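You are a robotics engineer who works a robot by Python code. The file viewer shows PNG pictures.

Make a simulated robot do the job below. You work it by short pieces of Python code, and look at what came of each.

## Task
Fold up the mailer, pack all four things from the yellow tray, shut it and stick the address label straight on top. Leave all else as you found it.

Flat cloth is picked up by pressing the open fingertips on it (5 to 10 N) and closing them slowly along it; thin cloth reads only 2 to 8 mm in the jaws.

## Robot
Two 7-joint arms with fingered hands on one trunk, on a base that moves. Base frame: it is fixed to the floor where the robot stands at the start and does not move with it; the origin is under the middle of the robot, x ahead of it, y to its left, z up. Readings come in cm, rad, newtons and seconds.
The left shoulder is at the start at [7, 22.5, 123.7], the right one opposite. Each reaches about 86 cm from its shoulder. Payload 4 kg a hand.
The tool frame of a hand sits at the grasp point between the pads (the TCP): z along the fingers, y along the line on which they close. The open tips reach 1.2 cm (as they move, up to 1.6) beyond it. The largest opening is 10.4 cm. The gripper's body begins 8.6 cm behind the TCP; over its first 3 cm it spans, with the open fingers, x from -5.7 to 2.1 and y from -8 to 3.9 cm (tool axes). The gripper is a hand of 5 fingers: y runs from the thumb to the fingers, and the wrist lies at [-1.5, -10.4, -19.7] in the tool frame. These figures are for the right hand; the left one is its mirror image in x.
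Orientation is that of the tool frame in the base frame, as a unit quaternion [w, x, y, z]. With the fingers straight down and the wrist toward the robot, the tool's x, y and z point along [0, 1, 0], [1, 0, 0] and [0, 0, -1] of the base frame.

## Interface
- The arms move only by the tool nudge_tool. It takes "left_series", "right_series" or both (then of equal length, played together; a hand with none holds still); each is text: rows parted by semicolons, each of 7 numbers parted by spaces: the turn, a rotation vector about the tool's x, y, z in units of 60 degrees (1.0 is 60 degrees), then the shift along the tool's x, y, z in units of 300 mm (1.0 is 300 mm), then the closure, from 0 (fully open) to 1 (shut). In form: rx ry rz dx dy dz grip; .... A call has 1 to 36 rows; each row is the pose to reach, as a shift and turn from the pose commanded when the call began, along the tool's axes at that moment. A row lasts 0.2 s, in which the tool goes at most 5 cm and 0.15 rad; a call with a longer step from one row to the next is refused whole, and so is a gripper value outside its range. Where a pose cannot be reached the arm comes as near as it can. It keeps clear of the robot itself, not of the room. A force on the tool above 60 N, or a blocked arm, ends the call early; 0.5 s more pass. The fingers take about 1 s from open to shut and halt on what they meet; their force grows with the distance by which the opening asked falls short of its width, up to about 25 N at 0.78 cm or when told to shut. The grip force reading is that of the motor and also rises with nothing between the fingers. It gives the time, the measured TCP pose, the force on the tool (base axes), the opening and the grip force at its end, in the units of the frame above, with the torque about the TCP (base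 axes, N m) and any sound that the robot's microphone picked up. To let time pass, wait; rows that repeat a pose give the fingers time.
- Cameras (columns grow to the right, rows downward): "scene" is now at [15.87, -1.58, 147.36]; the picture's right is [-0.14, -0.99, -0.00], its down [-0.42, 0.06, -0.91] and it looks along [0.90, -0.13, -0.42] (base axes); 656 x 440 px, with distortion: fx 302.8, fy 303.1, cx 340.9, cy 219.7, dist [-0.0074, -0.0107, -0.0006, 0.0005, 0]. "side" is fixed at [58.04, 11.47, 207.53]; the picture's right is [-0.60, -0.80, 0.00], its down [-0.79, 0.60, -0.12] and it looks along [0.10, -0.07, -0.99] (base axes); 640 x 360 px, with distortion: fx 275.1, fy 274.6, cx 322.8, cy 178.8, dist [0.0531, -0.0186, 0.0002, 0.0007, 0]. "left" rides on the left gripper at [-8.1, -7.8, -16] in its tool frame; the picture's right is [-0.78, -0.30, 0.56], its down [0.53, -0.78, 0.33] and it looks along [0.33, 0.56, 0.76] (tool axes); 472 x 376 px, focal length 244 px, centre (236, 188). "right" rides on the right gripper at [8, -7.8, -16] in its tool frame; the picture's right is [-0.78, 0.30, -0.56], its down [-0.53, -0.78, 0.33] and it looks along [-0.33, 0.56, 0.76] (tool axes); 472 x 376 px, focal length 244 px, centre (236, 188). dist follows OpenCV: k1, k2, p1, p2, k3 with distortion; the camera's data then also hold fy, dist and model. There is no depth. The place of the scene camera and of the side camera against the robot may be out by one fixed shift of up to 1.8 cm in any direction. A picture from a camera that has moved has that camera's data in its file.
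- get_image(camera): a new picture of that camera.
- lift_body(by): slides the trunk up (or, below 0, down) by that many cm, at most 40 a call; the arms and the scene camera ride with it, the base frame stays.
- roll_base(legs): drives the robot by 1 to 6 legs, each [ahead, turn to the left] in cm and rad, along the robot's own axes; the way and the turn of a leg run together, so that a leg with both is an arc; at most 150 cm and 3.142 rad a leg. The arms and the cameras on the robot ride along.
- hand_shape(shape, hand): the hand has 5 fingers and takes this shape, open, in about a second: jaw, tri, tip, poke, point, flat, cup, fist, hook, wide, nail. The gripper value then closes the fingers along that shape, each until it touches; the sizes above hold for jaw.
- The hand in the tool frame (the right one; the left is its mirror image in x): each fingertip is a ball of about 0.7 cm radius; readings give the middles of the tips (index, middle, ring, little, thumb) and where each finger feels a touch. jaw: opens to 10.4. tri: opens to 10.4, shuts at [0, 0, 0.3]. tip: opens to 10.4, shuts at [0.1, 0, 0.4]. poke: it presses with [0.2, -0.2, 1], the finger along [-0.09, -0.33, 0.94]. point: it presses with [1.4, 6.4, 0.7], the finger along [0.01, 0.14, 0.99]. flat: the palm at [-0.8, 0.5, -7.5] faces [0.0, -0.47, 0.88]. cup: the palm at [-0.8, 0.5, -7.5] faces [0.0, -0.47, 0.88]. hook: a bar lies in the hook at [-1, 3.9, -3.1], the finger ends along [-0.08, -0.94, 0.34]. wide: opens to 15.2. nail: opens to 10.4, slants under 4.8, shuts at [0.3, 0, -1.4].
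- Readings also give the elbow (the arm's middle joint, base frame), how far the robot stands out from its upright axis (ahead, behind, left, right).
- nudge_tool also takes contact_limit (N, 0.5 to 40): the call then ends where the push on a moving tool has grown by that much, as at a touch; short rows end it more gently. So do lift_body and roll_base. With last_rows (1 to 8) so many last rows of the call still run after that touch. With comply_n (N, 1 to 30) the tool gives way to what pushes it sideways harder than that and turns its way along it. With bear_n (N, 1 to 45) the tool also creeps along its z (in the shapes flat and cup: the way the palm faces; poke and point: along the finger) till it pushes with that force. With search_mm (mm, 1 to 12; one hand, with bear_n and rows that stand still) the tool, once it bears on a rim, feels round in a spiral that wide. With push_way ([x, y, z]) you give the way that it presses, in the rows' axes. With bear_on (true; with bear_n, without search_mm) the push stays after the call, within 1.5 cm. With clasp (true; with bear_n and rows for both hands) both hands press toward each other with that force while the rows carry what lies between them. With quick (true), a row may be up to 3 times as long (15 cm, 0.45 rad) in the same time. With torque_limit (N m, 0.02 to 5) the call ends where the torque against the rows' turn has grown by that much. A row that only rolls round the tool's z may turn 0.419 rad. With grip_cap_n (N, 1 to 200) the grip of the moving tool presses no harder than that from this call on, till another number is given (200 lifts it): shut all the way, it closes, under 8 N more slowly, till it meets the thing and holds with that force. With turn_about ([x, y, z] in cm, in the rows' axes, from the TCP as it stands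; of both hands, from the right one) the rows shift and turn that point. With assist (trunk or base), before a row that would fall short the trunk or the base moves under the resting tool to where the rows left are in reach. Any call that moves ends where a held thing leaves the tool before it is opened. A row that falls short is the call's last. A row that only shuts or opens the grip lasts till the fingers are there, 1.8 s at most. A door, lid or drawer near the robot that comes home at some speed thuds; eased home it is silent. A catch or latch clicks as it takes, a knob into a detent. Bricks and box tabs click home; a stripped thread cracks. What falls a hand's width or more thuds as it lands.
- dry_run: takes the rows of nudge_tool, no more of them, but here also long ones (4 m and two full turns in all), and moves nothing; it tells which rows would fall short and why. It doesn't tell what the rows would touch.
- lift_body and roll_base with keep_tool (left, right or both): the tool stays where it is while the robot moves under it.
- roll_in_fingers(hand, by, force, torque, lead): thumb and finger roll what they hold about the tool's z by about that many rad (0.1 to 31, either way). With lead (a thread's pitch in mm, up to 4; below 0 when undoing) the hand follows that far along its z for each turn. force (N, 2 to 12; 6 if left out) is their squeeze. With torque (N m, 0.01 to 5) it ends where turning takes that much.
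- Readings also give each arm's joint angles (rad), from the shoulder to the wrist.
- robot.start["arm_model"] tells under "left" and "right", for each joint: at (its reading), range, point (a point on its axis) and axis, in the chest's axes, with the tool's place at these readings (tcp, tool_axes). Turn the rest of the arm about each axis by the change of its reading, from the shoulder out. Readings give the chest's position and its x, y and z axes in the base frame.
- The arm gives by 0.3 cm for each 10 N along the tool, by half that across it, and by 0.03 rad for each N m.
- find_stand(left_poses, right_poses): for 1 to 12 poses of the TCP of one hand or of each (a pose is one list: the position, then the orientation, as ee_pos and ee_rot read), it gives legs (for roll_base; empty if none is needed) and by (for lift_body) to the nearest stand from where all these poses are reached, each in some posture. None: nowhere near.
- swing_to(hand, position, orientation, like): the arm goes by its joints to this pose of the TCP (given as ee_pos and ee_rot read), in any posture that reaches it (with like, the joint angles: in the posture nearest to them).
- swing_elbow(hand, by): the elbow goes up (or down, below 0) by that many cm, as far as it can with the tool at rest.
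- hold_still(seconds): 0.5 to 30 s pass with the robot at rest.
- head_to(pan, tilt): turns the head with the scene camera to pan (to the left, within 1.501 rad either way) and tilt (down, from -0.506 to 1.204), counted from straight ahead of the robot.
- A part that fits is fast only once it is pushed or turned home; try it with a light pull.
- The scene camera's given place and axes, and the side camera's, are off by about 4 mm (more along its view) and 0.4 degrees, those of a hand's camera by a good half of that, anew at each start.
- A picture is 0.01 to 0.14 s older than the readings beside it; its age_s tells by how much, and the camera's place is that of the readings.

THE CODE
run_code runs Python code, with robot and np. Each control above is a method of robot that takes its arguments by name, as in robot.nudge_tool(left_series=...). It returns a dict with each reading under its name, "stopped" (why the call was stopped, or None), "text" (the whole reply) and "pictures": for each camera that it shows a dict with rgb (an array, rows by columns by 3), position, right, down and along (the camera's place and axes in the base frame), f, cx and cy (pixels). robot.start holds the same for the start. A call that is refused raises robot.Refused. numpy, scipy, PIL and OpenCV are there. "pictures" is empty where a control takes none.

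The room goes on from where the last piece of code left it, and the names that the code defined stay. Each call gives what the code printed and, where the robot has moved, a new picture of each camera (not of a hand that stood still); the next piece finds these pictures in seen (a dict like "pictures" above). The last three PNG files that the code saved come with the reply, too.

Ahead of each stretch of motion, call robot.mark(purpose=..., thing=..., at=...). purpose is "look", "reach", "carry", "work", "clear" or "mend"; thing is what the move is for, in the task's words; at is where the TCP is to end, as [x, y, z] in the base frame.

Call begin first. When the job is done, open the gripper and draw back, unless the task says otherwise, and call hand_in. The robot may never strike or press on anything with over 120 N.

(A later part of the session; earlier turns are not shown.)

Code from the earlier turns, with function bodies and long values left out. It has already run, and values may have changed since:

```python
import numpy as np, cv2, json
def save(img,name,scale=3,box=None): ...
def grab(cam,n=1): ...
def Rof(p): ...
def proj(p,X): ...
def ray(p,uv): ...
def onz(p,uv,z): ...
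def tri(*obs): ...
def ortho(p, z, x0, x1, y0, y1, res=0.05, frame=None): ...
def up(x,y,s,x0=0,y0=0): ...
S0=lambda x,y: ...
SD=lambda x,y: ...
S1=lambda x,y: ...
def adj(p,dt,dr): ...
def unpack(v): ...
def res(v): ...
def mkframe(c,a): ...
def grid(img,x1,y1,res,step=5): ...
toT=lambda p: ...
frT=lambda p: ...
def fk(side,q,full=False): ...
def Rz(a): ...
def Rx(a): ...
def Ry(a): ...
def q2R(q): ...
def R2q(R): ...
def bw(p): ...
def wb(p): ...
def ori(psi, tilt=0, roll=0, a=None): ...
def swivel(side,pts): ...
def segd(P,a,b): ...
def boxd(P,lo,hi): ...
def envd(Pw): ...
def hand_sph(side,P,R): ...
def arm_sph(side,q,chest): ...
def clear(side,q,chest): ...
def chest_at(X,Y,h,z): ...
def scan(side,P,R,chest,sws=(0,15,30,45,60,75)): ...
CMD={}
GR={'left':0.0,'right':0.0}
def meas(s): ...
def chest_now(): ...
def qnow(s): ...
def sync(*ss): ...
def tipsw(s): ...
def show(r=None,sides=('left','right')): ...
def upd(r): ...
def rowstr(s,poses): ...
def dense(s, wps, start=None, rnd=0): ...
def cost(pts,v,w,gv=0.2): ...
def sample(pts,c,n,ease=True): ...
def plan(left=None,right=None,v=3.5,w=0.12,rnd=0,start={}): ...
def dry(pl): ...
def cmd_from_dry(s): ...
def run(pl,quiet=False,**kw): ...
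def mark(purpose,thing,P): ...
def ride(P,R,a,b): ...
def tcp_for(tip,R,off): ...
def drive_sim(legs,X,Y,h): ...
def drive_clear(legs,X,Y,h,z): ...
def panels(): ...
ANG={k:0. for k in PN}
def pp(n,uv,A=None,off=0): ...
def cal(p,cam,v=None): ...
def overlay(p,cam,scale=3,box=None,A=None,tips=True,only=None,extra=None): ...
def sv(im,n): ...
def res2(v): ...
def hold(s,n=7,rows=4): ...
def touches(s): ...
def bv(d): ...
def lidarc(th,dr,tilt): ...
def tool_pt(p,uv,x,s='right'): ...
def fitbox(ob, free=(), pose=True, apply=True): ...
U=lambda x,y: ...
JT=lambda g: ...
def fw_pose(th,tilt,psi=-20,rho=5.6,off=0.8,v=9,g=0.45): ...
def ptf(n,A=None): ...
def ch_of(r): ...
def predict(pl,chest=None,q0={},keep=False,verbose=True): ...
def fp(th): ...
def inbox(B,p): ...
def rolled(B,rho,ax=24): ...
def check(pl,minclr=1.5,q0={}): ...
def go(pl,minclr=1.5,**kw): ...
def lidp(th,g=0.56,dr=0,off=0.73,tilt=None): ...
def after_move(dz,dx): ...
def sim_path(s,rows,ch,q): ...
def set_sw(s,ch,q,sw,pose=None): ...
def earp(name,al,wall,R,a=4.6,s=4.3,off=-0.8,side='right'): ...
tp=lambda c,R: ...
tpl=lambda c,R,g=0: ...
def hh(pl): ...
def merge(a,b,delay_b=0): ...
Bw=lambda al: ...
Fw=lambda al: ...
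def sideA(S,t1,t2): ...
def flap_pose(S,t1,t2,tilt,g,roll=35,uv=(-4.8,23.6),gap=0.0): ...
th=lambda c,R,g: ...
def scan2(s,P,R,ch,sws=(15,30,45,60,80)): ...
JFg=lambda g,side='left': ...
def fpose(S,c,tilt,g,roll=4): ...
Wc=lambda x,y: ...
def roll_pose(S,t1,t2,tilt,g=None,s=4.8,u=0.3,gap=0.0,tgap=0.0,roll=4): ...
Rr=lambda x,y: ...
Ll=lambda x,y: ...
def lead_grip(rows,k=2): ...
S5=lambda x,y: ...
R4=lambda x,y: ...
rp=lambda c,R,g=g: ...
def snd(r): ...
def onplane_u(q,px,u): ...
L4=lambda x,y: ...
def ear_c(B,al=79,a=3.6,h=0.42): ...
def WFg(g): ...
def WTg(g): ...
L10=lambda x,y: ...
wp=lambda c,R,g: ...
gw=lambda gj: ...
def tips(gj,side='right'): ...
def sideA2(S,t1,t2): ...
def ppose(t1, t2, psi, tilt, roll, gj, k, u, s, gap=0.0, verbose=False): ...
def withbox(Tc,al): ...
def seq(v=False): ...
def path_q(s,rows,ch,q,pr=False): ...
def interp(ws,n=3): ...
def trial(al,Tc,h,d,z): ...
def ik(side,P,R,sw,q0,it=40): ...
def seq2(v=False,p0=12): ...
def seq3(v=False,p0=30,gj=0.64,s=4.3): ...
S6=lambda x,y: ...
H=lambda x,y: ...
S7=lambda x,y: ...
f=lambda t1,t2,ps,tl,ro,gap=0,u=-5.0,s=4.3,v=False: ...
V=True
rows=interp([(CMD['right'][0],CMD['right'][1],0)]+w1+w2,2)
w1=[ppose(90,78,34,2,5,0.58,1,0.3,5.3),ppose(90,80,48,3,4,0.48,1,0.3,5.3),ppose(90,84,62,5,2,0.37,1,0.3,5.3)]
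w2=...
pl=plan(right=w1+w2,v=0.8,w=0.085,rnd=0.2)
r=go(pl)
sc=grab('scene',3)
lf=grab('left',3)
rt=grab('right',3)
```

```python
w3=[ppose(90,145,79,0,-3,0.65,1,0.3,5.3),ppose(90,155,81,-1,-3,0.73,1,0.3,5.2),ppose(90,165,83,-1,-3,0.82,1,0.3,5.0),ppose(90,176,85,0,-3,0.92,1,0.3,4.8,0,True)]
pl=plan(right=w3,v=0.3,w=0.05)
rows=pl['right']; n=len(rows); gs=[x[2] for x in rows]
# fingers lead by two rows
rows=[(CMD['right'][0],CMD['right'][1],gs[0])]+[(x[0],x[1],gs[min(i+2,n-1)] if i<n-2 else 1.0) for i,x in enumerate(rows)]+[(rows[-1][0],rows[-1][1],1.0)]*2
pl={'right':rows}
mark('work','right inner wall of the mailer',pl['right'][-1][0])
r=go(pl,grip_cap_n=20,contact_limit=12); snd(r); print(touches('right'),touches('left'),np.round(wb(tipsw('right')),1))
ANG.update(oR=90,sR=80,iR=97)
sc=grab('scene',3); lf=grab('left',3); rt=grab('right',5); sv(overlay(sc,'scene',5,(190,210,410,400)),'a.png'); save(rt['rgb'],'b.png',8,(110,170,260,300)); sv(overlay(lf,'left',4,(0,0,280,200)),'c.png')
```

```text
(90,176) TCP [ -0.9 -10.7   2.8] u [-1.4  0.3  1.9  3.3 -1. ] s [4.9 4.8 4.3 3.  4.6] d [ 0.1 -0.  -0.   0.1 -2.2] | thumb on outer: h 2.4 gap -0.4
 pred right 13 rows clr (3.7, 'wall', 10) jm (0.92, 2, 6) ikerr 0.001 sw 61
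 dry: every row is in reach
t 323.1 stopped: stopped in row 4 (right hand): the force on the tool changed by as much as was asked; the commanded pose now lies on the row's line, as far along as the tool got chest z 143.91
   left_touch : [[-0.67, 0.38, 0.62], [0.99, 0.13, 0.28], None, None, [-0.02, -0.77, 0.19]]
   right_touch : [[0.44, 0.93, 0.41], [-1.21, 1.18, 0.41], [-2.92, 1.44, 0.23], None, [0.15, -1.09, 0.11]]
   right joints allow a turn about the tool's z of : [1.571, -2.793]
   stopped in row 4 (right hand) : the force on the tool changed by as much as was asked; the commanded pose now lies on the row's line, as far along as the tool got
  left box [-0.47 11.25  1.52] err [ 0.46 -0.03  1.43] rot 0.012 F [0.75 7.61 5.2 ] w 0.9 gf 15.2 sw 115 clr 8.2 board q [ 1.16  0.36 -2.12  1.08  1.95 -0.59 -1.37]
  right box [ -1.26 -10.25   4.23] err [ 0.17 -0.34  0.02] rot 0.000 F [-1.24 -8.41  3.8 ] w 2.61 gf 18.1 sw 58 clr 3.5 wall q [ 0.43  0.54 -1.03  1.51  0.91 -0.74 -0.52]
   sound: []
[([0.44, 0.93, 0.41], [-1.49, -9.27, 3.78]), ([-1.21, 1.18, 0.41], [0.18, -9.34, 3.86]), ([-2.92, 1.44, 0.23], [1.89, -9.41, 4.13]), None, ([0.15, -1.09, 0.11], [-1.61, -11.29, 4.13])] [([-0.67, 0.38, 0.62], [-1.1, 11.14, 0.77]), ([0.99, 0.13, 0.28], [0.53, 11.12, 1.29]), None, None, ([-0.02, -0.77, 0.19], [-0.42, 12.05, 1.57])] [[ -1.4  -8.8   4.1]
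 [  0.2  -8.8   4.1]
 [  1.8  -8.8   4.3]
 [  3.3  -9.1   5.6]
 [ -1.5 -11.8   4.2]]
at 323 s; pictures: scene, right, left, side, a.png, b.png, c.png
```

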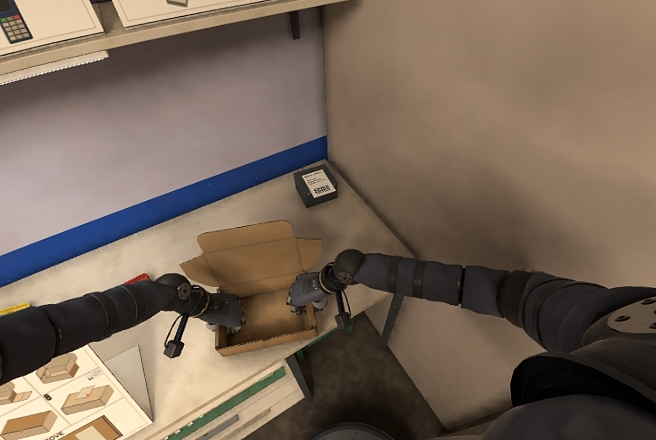

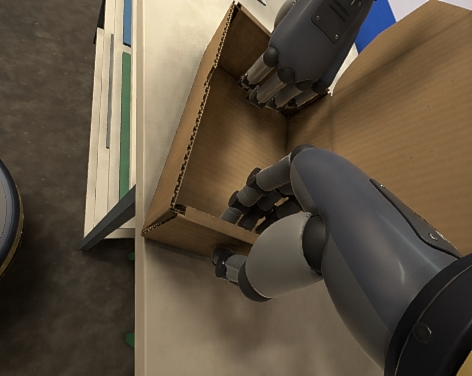

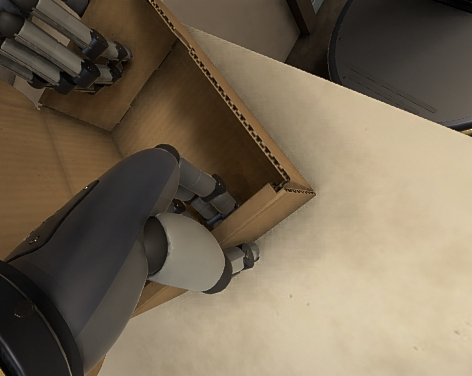

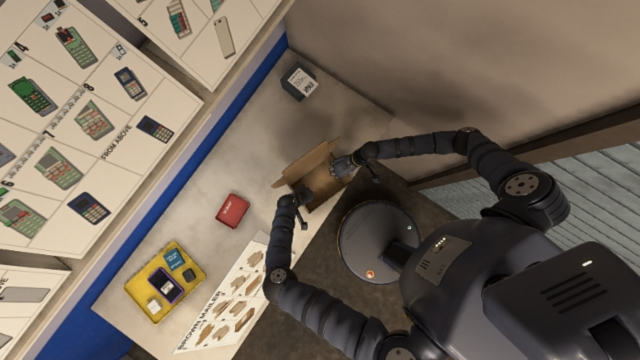

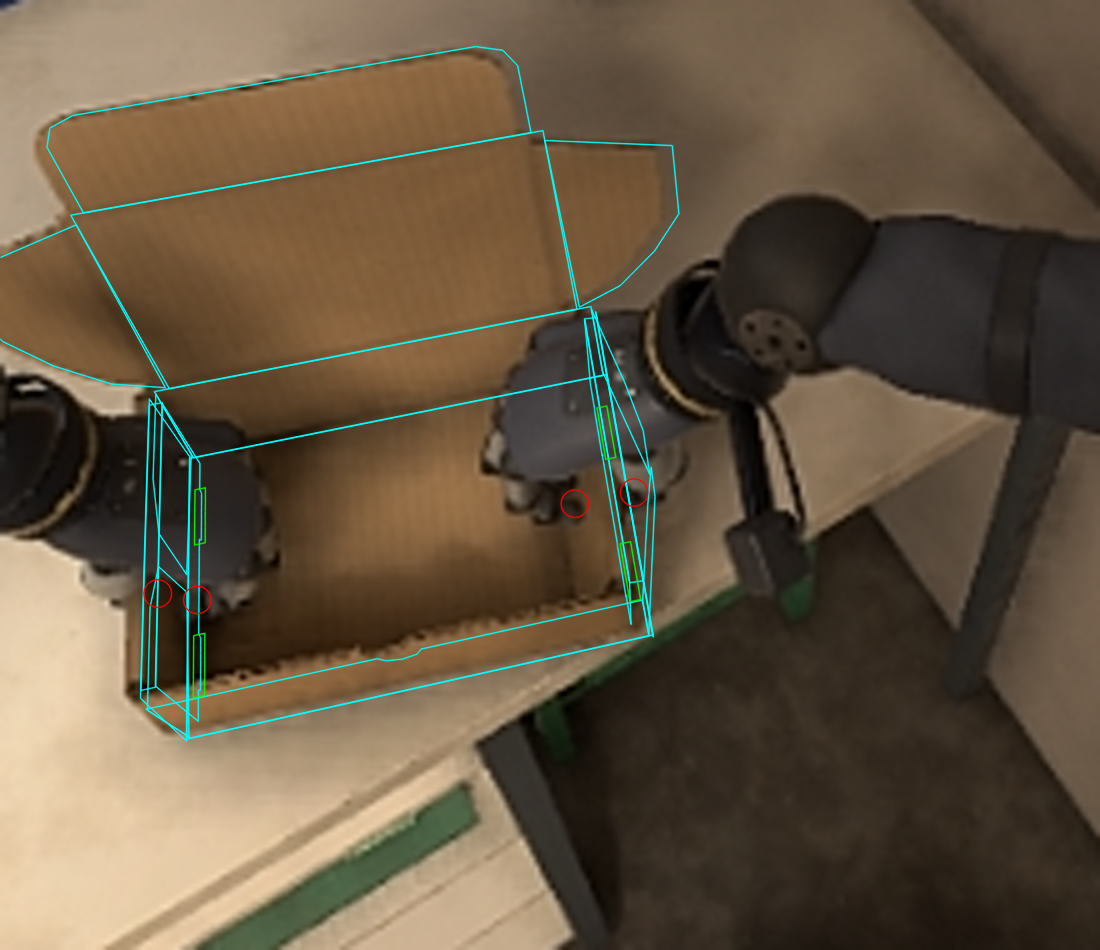

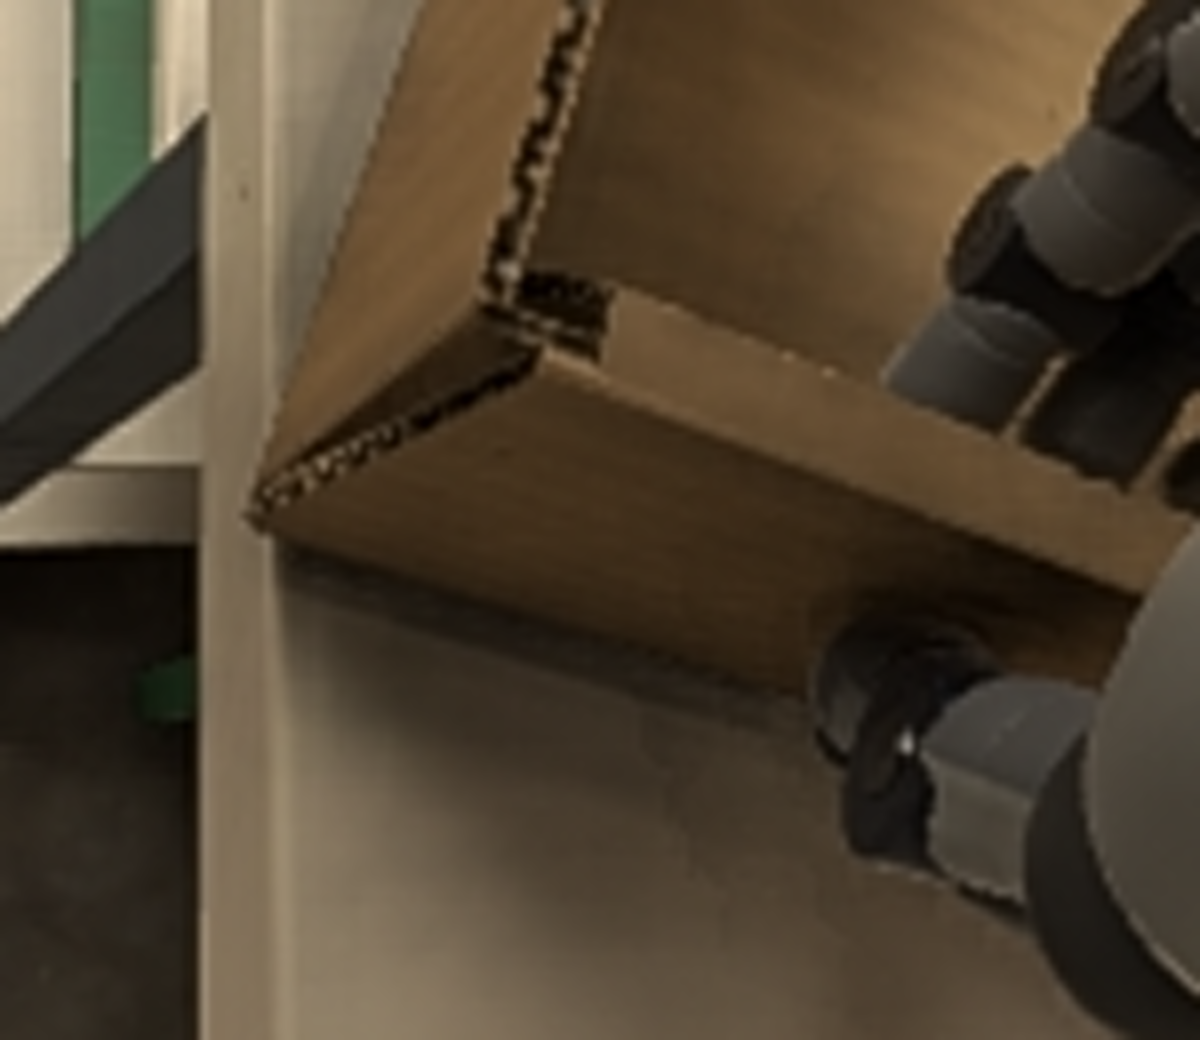

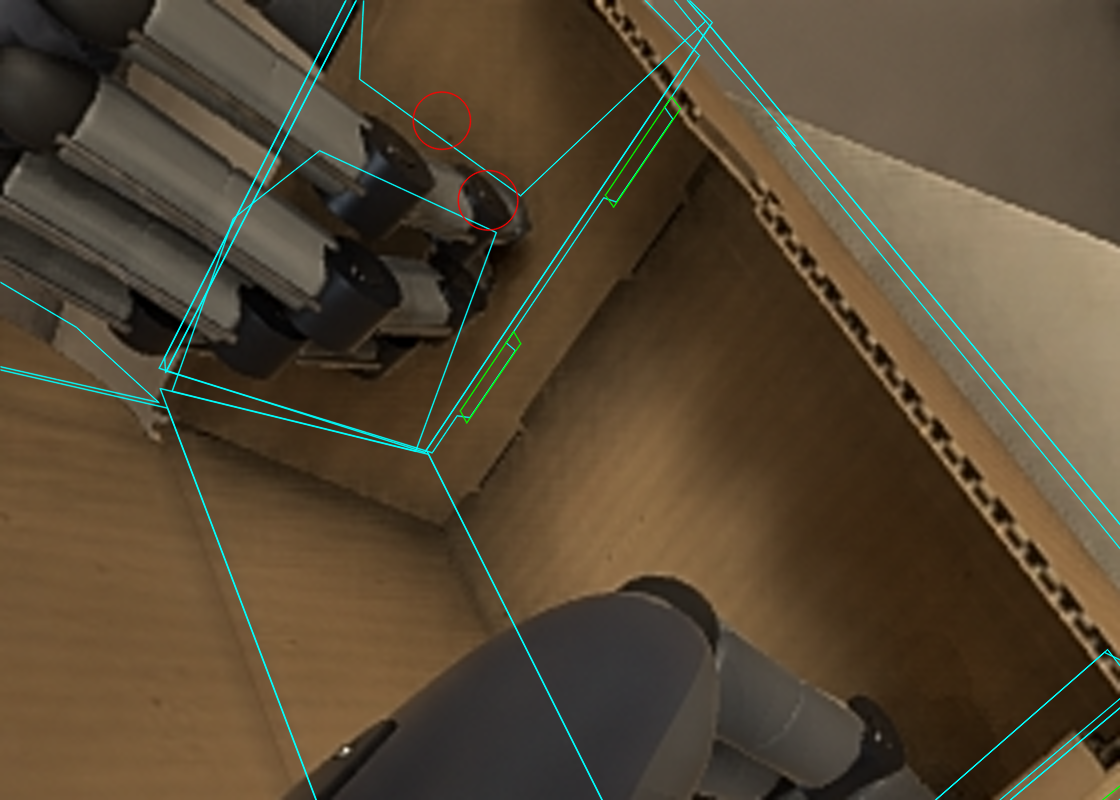

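```python
CMD['left']=cmd_from_dry('left'); CMD['right']=cmd_from_dry('right'); print(wb(CMD['left'][0]),wb(CMD['right'][0]))
R=ori(84,-1,-3); P=bw([-1.1,-10.75,3.5])
GR['right']=1.0
pl=plan(right=[(P,R,1.0)],v=0.3,w=0.04); pl['right']+=[pl['right'][-1]]*3
mark('work','right inner wall of the mailer',P)
r=go(pl,grip_cap_n=20); snd(r); print(touches('right'),touches('left'),np.round(wb(tipsw('right')),1))
sc=grab('scene',3); lf=grab('left',5); rt=grab('right',5); sv(overlay(sc,'scene',5,(190,210,410,400)),'a.png'); save(rt['rgb'],'b.png',8,(110,170,260,300)); save(lf['rgb'],'c.png',6,(30,0,220,170))
```

```text
[-0.51 11.    1.18] [-1.43 -9.91  4.21]
 pred right 9 rows clr (3.3, 'wall', 5) jm (0.94, 2, 0) ikerr 0.000 sw 60
 dry: every row is in reach
t 325.2 stopped: None chest z 143.97
   left_mean force : [2.08, 5.75, 5.29]
   left_touch : [[-0.64, 0.43, 0.64], [0.94, 0.09, 0.31], None, None, [-0.1, -0.71, 0.17]]
   right_mean force : [-5.1, -2.34, 16.31]
   right_touch : [[0.59, 0.95, 0.37], [-1.41, 1.18, 0.67], [-2.69, 1.18, 0.11], None, [0.25, -0.95, 0.07]]
   right joints allow a turn about the tool's z of : [1.745, -2.618]
  left box [-0.49 11.25  1.52] err [0.01 0.25 0.34] rot 0.004 F [2.46 6.32 5.2 ] w 0.9 gf 15.6 sw 115 clr 8.2 board q [ 1.16  0.35 -2.12  1.08  1.95 -0.59 -1.37]
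  right box [ -1.18 -10.42   4.06] err [-0.08  0.26  0.54] rot 0.000 F [-4.69 -1.83 17.1 ] w 2.11 gf 20.5 sw 60 clr 3.3 wall q [ 0.46  0.55 -1.06  1.47  1.06 -0.73 -0.69]
   sound: []
[([0.59, 0.95, 0.37], [-1.64, -9.42, 3.65]), ([-1.41, 1.18, 0.67], [0.38, -9.4, 3.47]), ([-2.69, 1.18, 0.11], [1.62, -9.53, 4.1]), None, ([0.25, -0.95, 0.07], [-1.52, -11.34, 3.98])] [([-0.64, 0.43, 0.64], [-1.09, 11.09, 0.73]), ([0.94, 0.09, 0.31], [0.47, 11.17, 1.27]), None, None, ([-0.1, -0.71, 0.17], [-0.53, 11.99, 1.56])] [[ -1.6  -9.1   3.7]
 [  0.2  -9.    3.8]
 [  1.6  -9.    4.3]
 [  3.2  -9.2   5.4]
 [ -1.5 -12.    4. ]]
at 325 s; pictures: scene, right, side, a.png, b.png, c.png
```

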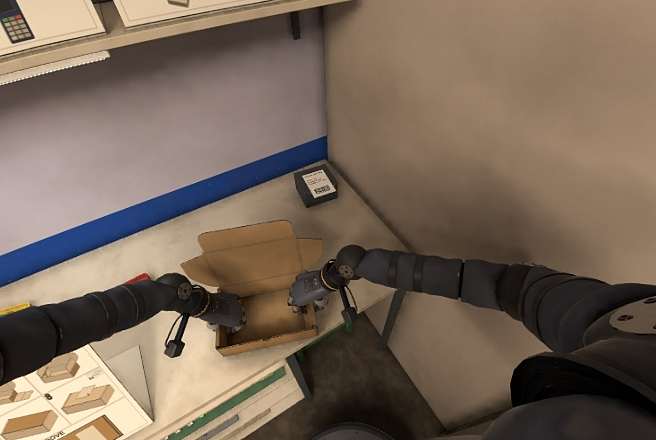

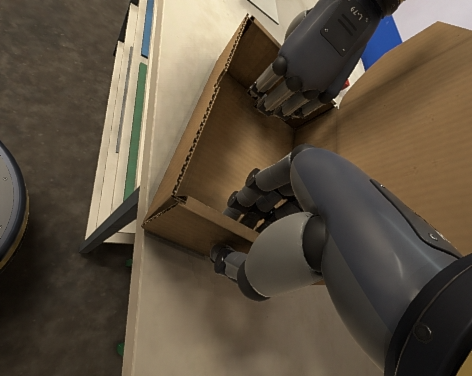

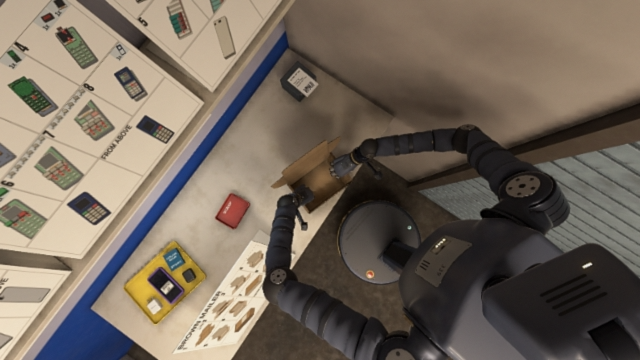

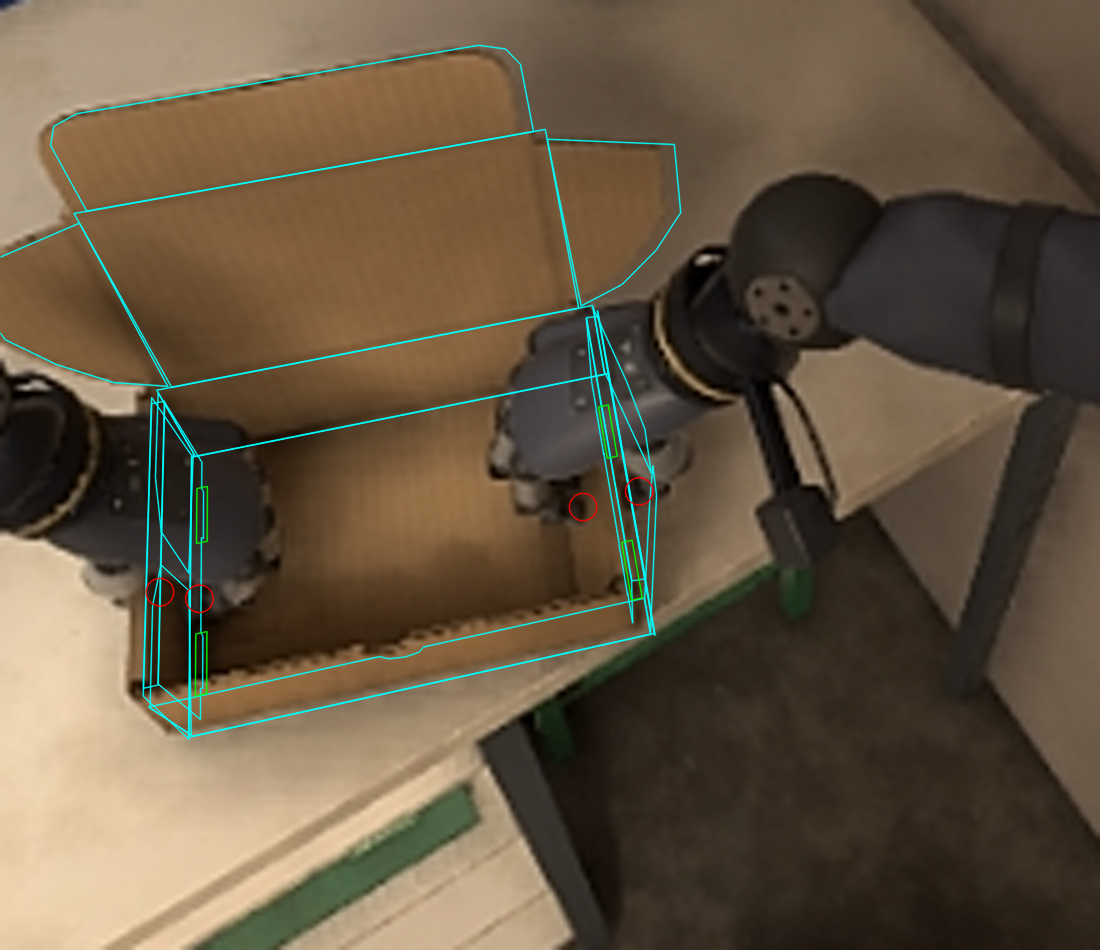

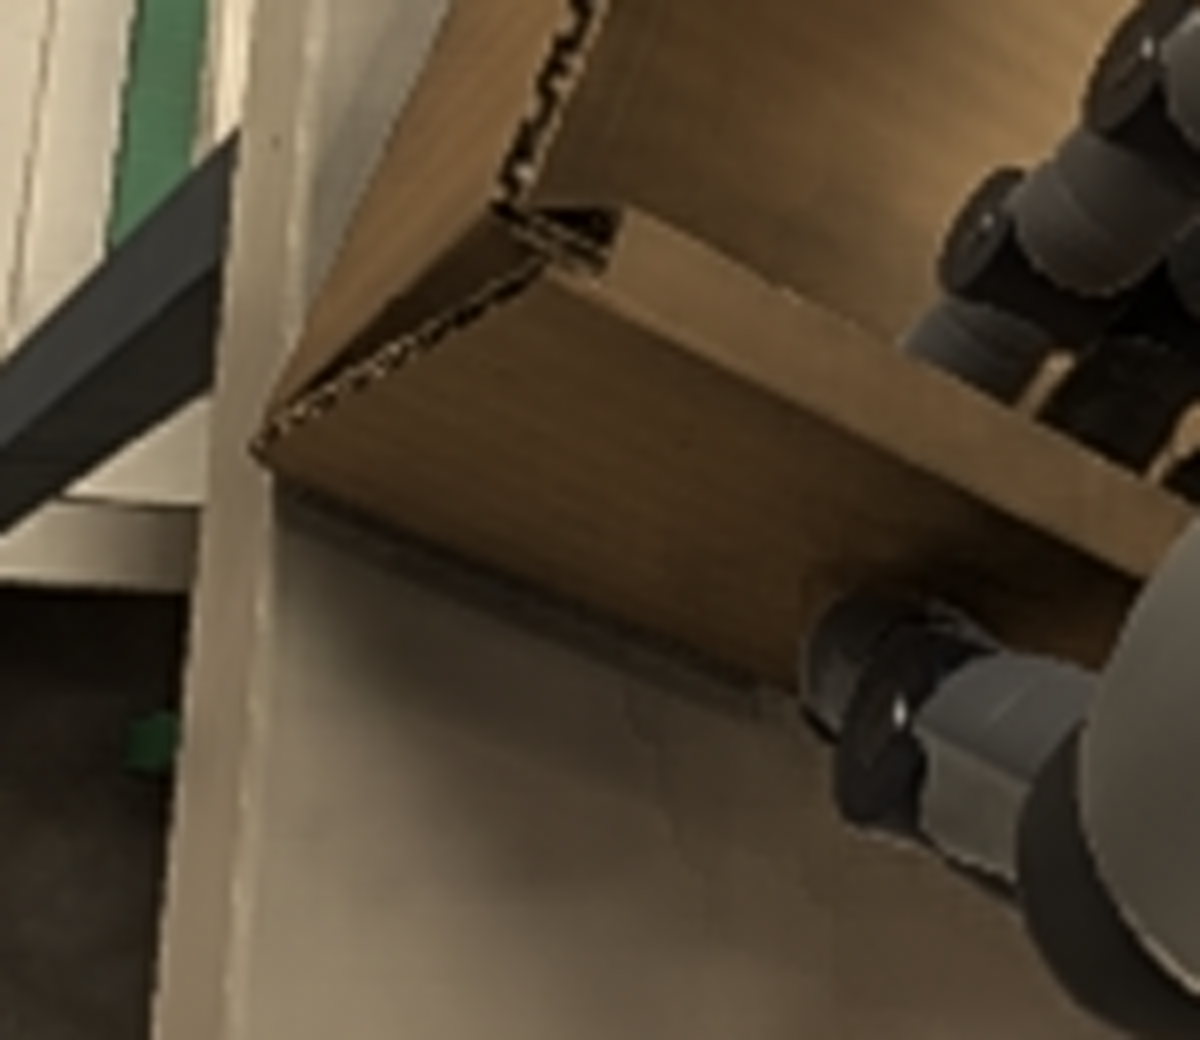

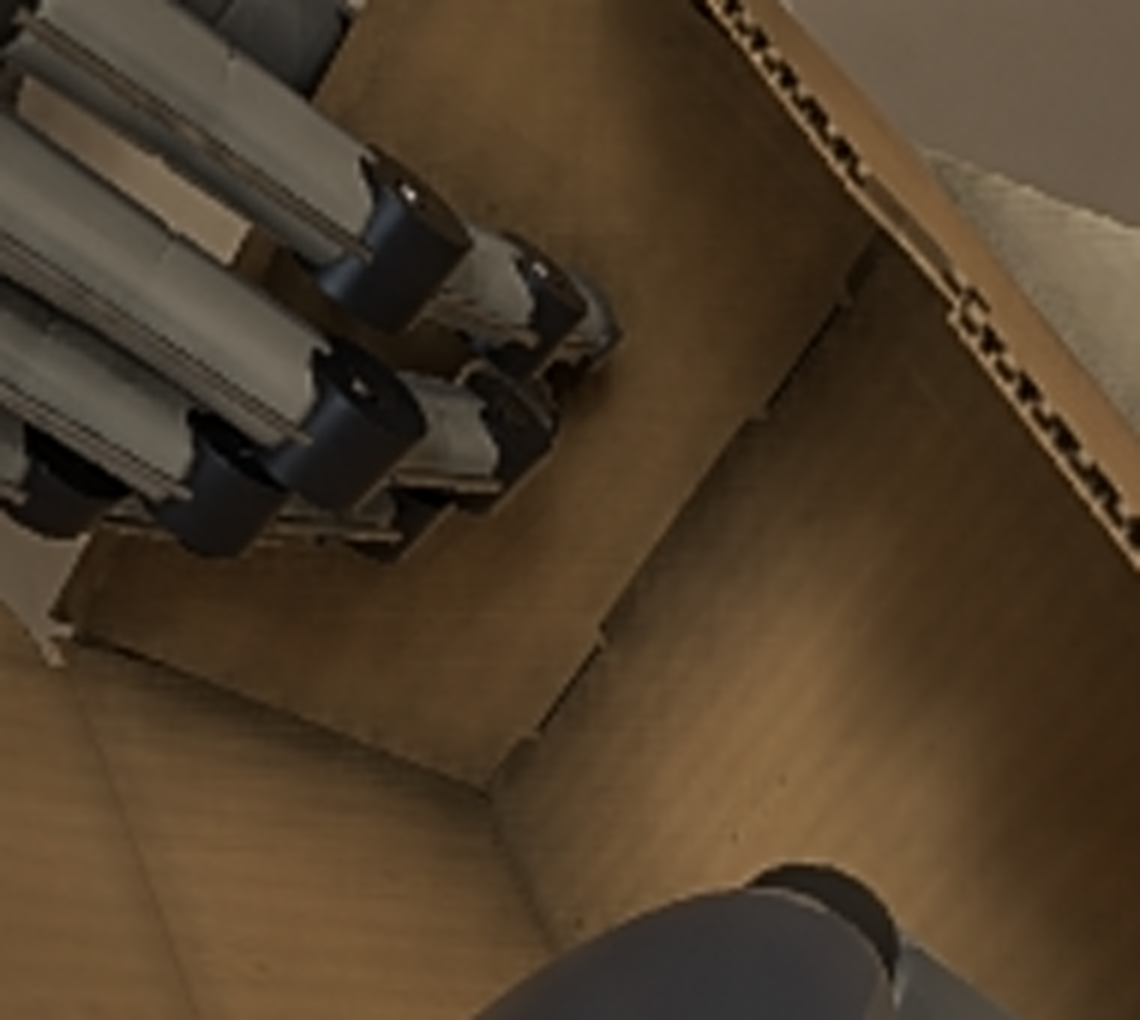

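```python
CMD['right']=cmd_from_dry('right')
Pm,Rm=meas('right'); th=np.array([0.1,-0.95,0.1]); c=Pm+Rm@th
R=ori(83,11,-3); P=c-R@np.array([0.1,-0.55,0.1])+[0,0,0.1]
print(wb(P))
pl=plan(right=[(CMD['right'][0]+[0,0,0.5],None,1.0),(P,R,1.0)],v=0.3,w=0.045); pl['right']+=[pl['right'][-1]]*2
mark('work','right inner wall of the mailer',P)
r=go(pl,grip_cap_n=200,minclr=1.8); snd(r); print(touches('right'),touches('left'),np.round(wb(tipsw('right')),1))
sc=grab('scene',3); lf=grab('left',5); rt=grab('right',5); sv(overlay(sc,'scene',5,(190,210,410,400)),'a.png'); save(rt['rgb'],'b.png',8,(110,170,260,300)); save(lf['rgb'],'c.png',6,(30,0,220,170))
```

```text
[ -1.21 -10.85   4.27]
 pred right 10 rows clr (2.1, 'wall', 9) jm (0.95, 2, 0) ikerr 0.001 sw 63
 dry: every row is in reach
t 327.7 stopped: None chest z 143.91
   left_mean force : [0.24, 5.67, 6.61]
   left_touch : [[-0.72, 0.41, 0.54], [1.03, 0.18, 0.36], [2.7, -0.07, 0.05], None, [-0.07, -0.84, 0.19]]
   right_mean force : [-2.12, -4.53, 1.29]
   right_touch : [[0.53, 0.47, 0.12], [-1.2, 0.73, 0.08], [-2.72, 0.92, -0.06], [-4.34, 1.32, -1.27], [0.22, -0.39, 0.08]]
   right joints allow a turn about the tool's z of : [1.396, -2.967]
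  left box [-0.46 11.12  1.49] err [0.05 0.12 0.31] rot 0.004 F [1.46 5.41 6.4 ] w 0.84 gf 15.5 sw 115 clr 8.2 board q [ 1.16  0.35 -2.12  1.08  1.95 -0.58 -1.36]
  right box [ -1.13 -11.03   4.09] err [ 0.08 -0.18 -0.18] rot 0.018 F [-2.46 -5.52  2.3 ] w 1.6 gf 25.3 sw 63 clr 1.9 wall q [ 0.39  0.61 -1.    1.45  1.36 -0.58 -0.99]
   sound: []
[([0.53, 0.47, 0.12], [-1.59, -10.48, 4.03]), ([-1.2, 0.73, 0.08], [0.15, -10.46, 4.19]), ([-2.72, 0.92, -0.06], [1.67, -10.49, 4.43]), ([-4.34, 1.32, -1.27], [3.24, -10.51, 5.76]), ([0.22, -0.39, 0.08], [-1.39, -11.37, 3.93])] [([-0.72, 0.41, 0.54], [-1.15, 10.96, 0.8]), ([1.03, 0.18, 0.36], [0.58, 10.96, 1.17]), ([2.7, -0.07, 0.05], [2.23, 10.95, 1.67]), None, ([-0.07, -0.84, 0.19], [-0.45, 11.99, 1.56])] [[ -1.5 -10.1   4.1]
 [  0.1 -10.    4.2]
 [  1.7 -10.1   4.4]
 [  3.3 -10.1   5.8]
 [ -1.4 -11.9   3.9]]
at 328 s; pictures: scene, right, side, a.png, b.png, c.png
```

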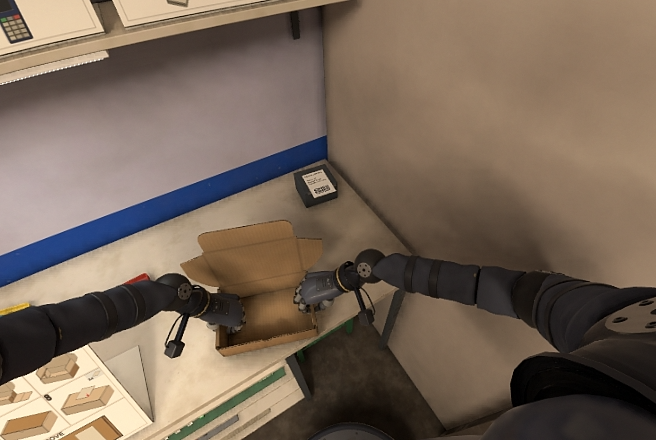

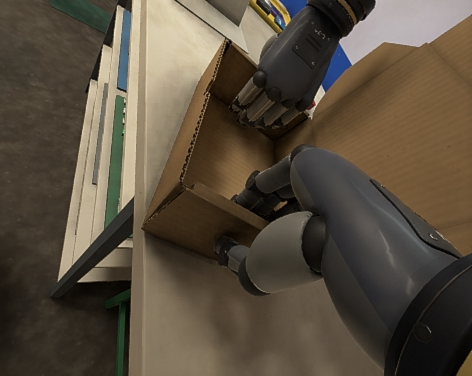

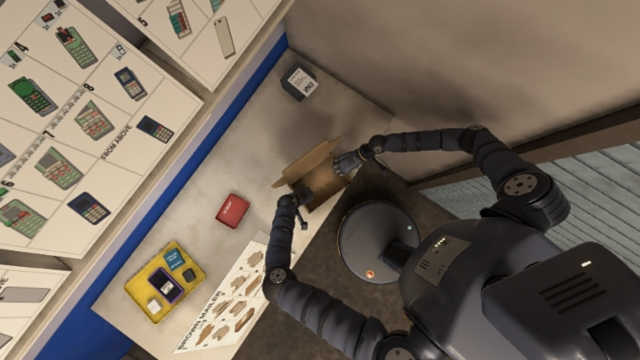

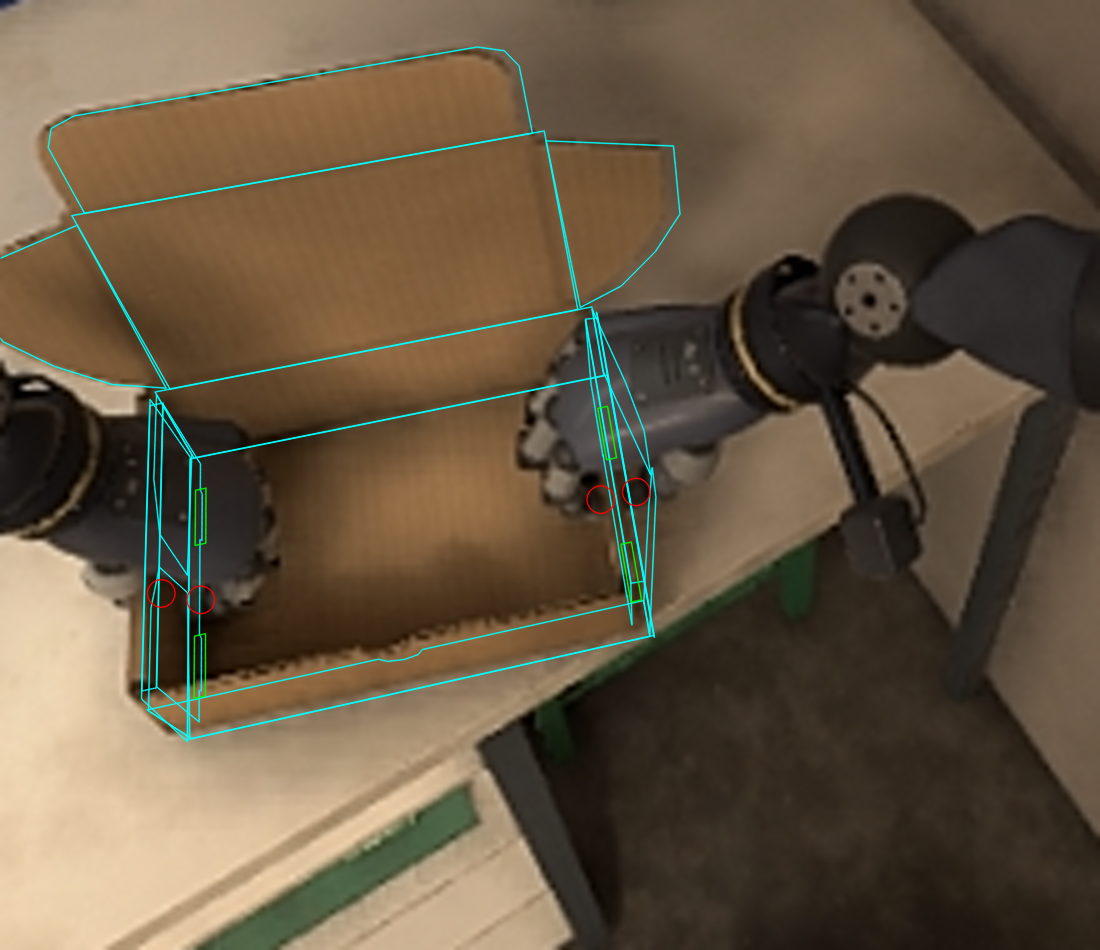

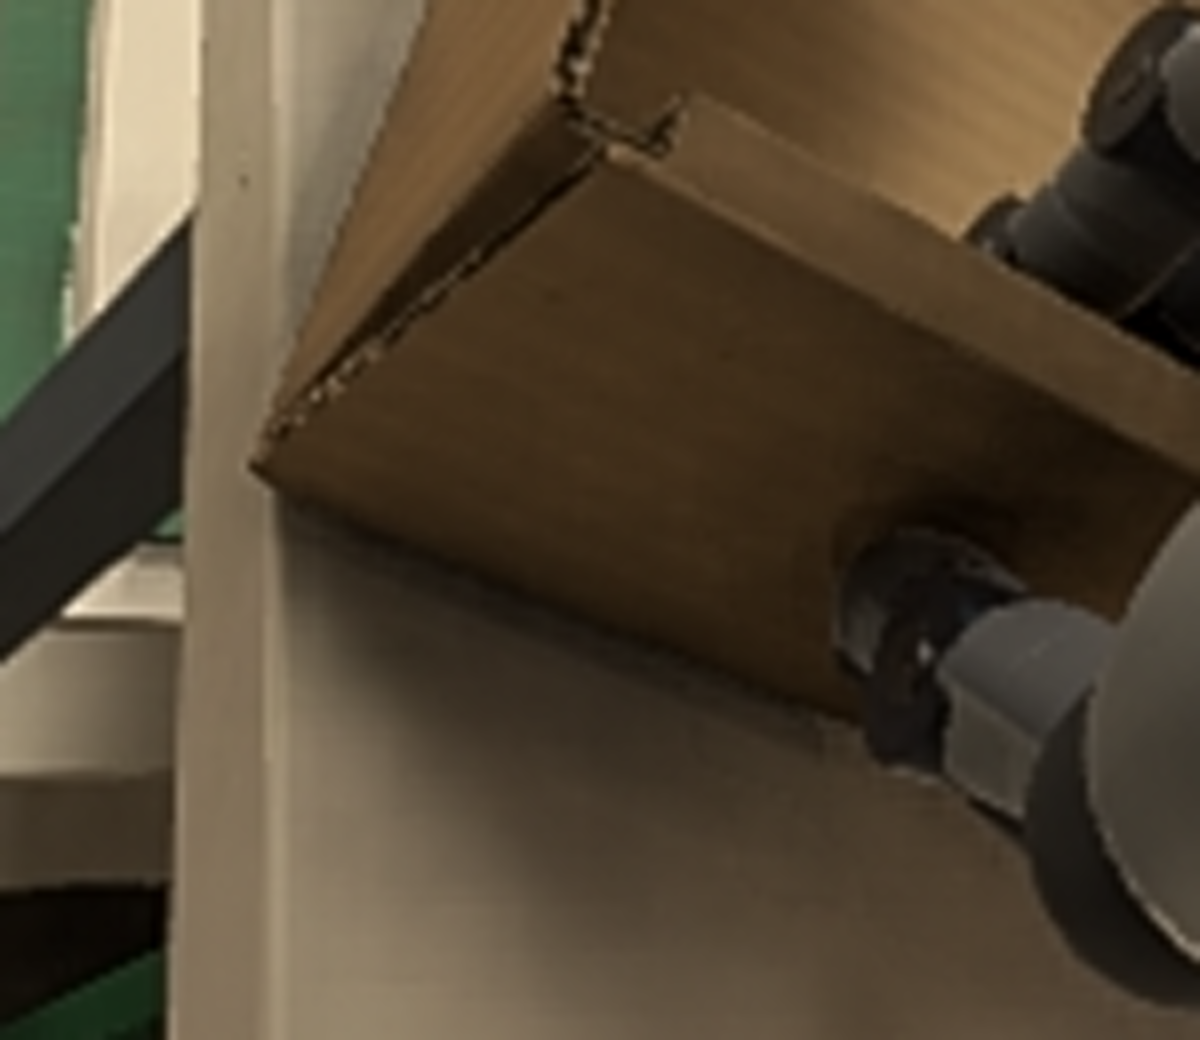

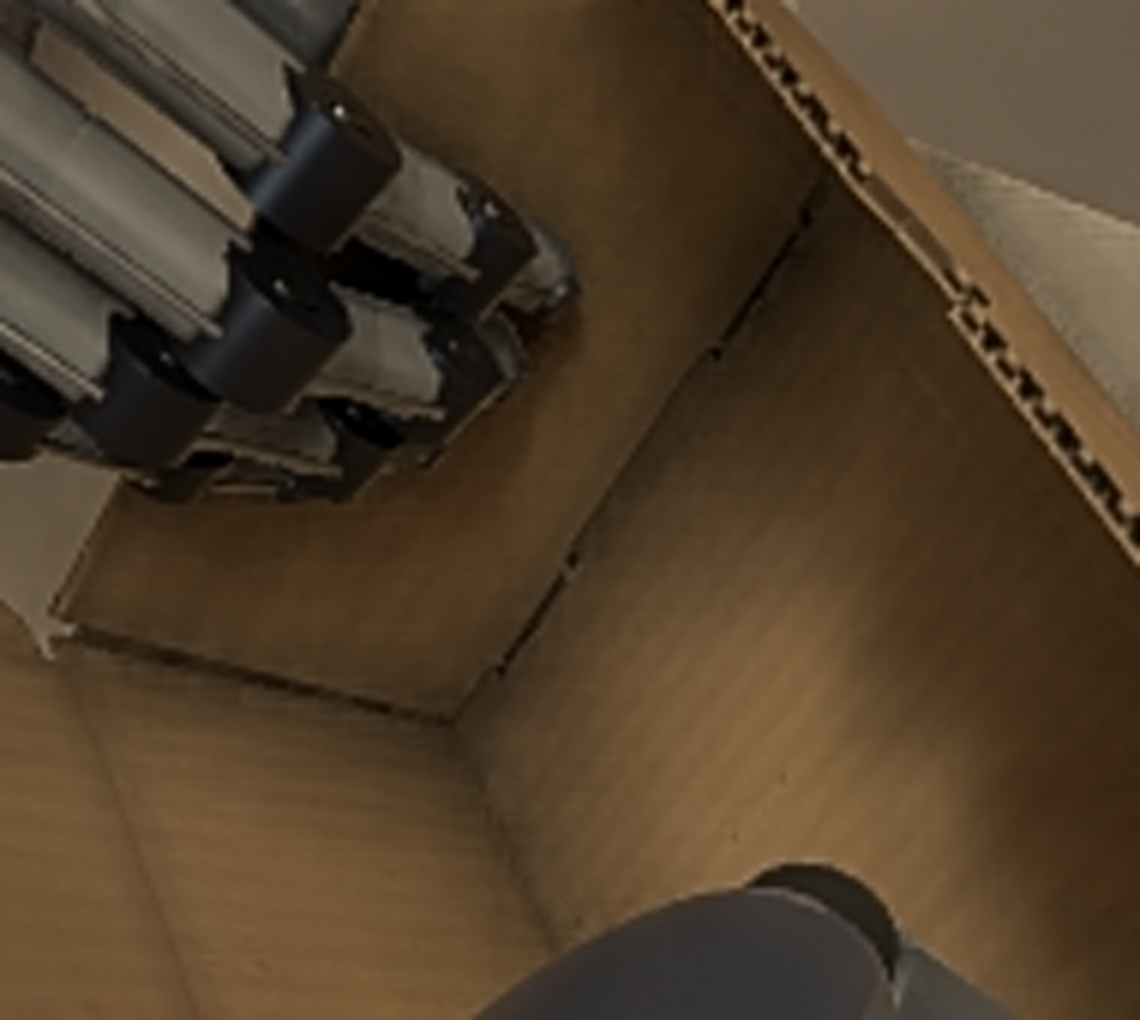

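```python
CMD['right']=cmd_from_dry('right')
Pm,Rm=meas('right'); c=Pm+Rm@np.array([0.1,0,0.1])+bv([0,-0.05,0])
R=ori(83,-7,-3); P=c-R@np.array([0.1,0,0.1])+[0,0,-1.5]
pl=plan(right=[(P,R,1.0)],v=0.3,w=0.05); pl['right']+=[pl['right'][-1]]
mark('work','tabs of the right side wall',P)
r=go(pl,minclr=1.5); snd(r); print(touches('right'),touches('left'),np.round(wb(tipsw('right')),1))
sc=grab('scene',3); lf=grab('left',5); rt=grab('right',5); sv(overlay(sc,'scene',5,(190,210,410,400)),'a.png'); save(rt['rgb'],'b.png',8,(110,150,260,280)); save(lf['rgb'],'c.png',6,(30,0,220,170))
```

```text
pred right 9 rows clr (1.9, 'wall', 0) jm (0.91, 2, 7) ikerr 0.001 sw 59
 dry: every row is in reach
t 329.8 stopped: None chest z 144.13
   left_touch : [[-0.65, 0.42, 0.62], [0.99, 0.03, 0.45], [2.6, -0.19, 0.11], None, [-0.05, -0.76, 0.18]]
   right_touch : [[0.55, 0.27, 0.08], [-1.24, 0.44, 0.12], [-2.76, 0.74, -0.11], None, [0.15, -0.57, 0.07]]
   right joints allow a turn about the tool's z of : [1.92, -2.618]
   heard : click, click
  left box [-0.64 11.11  1.54] err [-0.13  0.11  0.36] rot 0.006 F [2.77 4.52 4.5 ] w 0.85 gf 16.0 sw 115 clr 8.2 board q [ 1.15  0.35 -2.12  1.07  1.95 -0.59 -1.37]
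  right box [ -1.14 -10.75   3.78] err [-0.02  0.29  1.22] rot 0.000 F [-6.95 -6.85 27.1 ] w 1.6 gf 24.8 sw 59 clr 4.2 wall q [ 0.49  0.52 -1.08  1.46  0.94 -0.82 -0.57]
   sound: ['heard: click, click']
[([0.55, 0.27, 0.08], [-1.64, -10.43, 3.64]), ([-1.24, 0.44, 0.12], [0.15, -10.47, 3.69]), ([-2.76, 0.74, -0.11], [1.69, -10.33, 3.98]), None, ([0.15, -0.57, 0.07], [-1.35, -11.3, 3.76])] [([-0.65, 0.42, 0.62], [-1.25, 10.96, 0.77]), ([0.99, 0.03, 0.45], [0.39, 11.12, 1.18]), ([2.6, -0.19, 0.11], [1.96, 11.07, 1.7]), None, ([-0.05, -0.76, 0.18], [-0.62, 11.89, 1.59])] [[ -1.7  -9.9   3.6]
 [  0.   -9.9   3.7]
 [  1.8  -9.8   3.9]
 [  3.2  -9.6   5.1]
 [ -1.4 -11.7   3.7]]
at 330 s; pictures: scene, right, side, a.png, b.png, c.png
```

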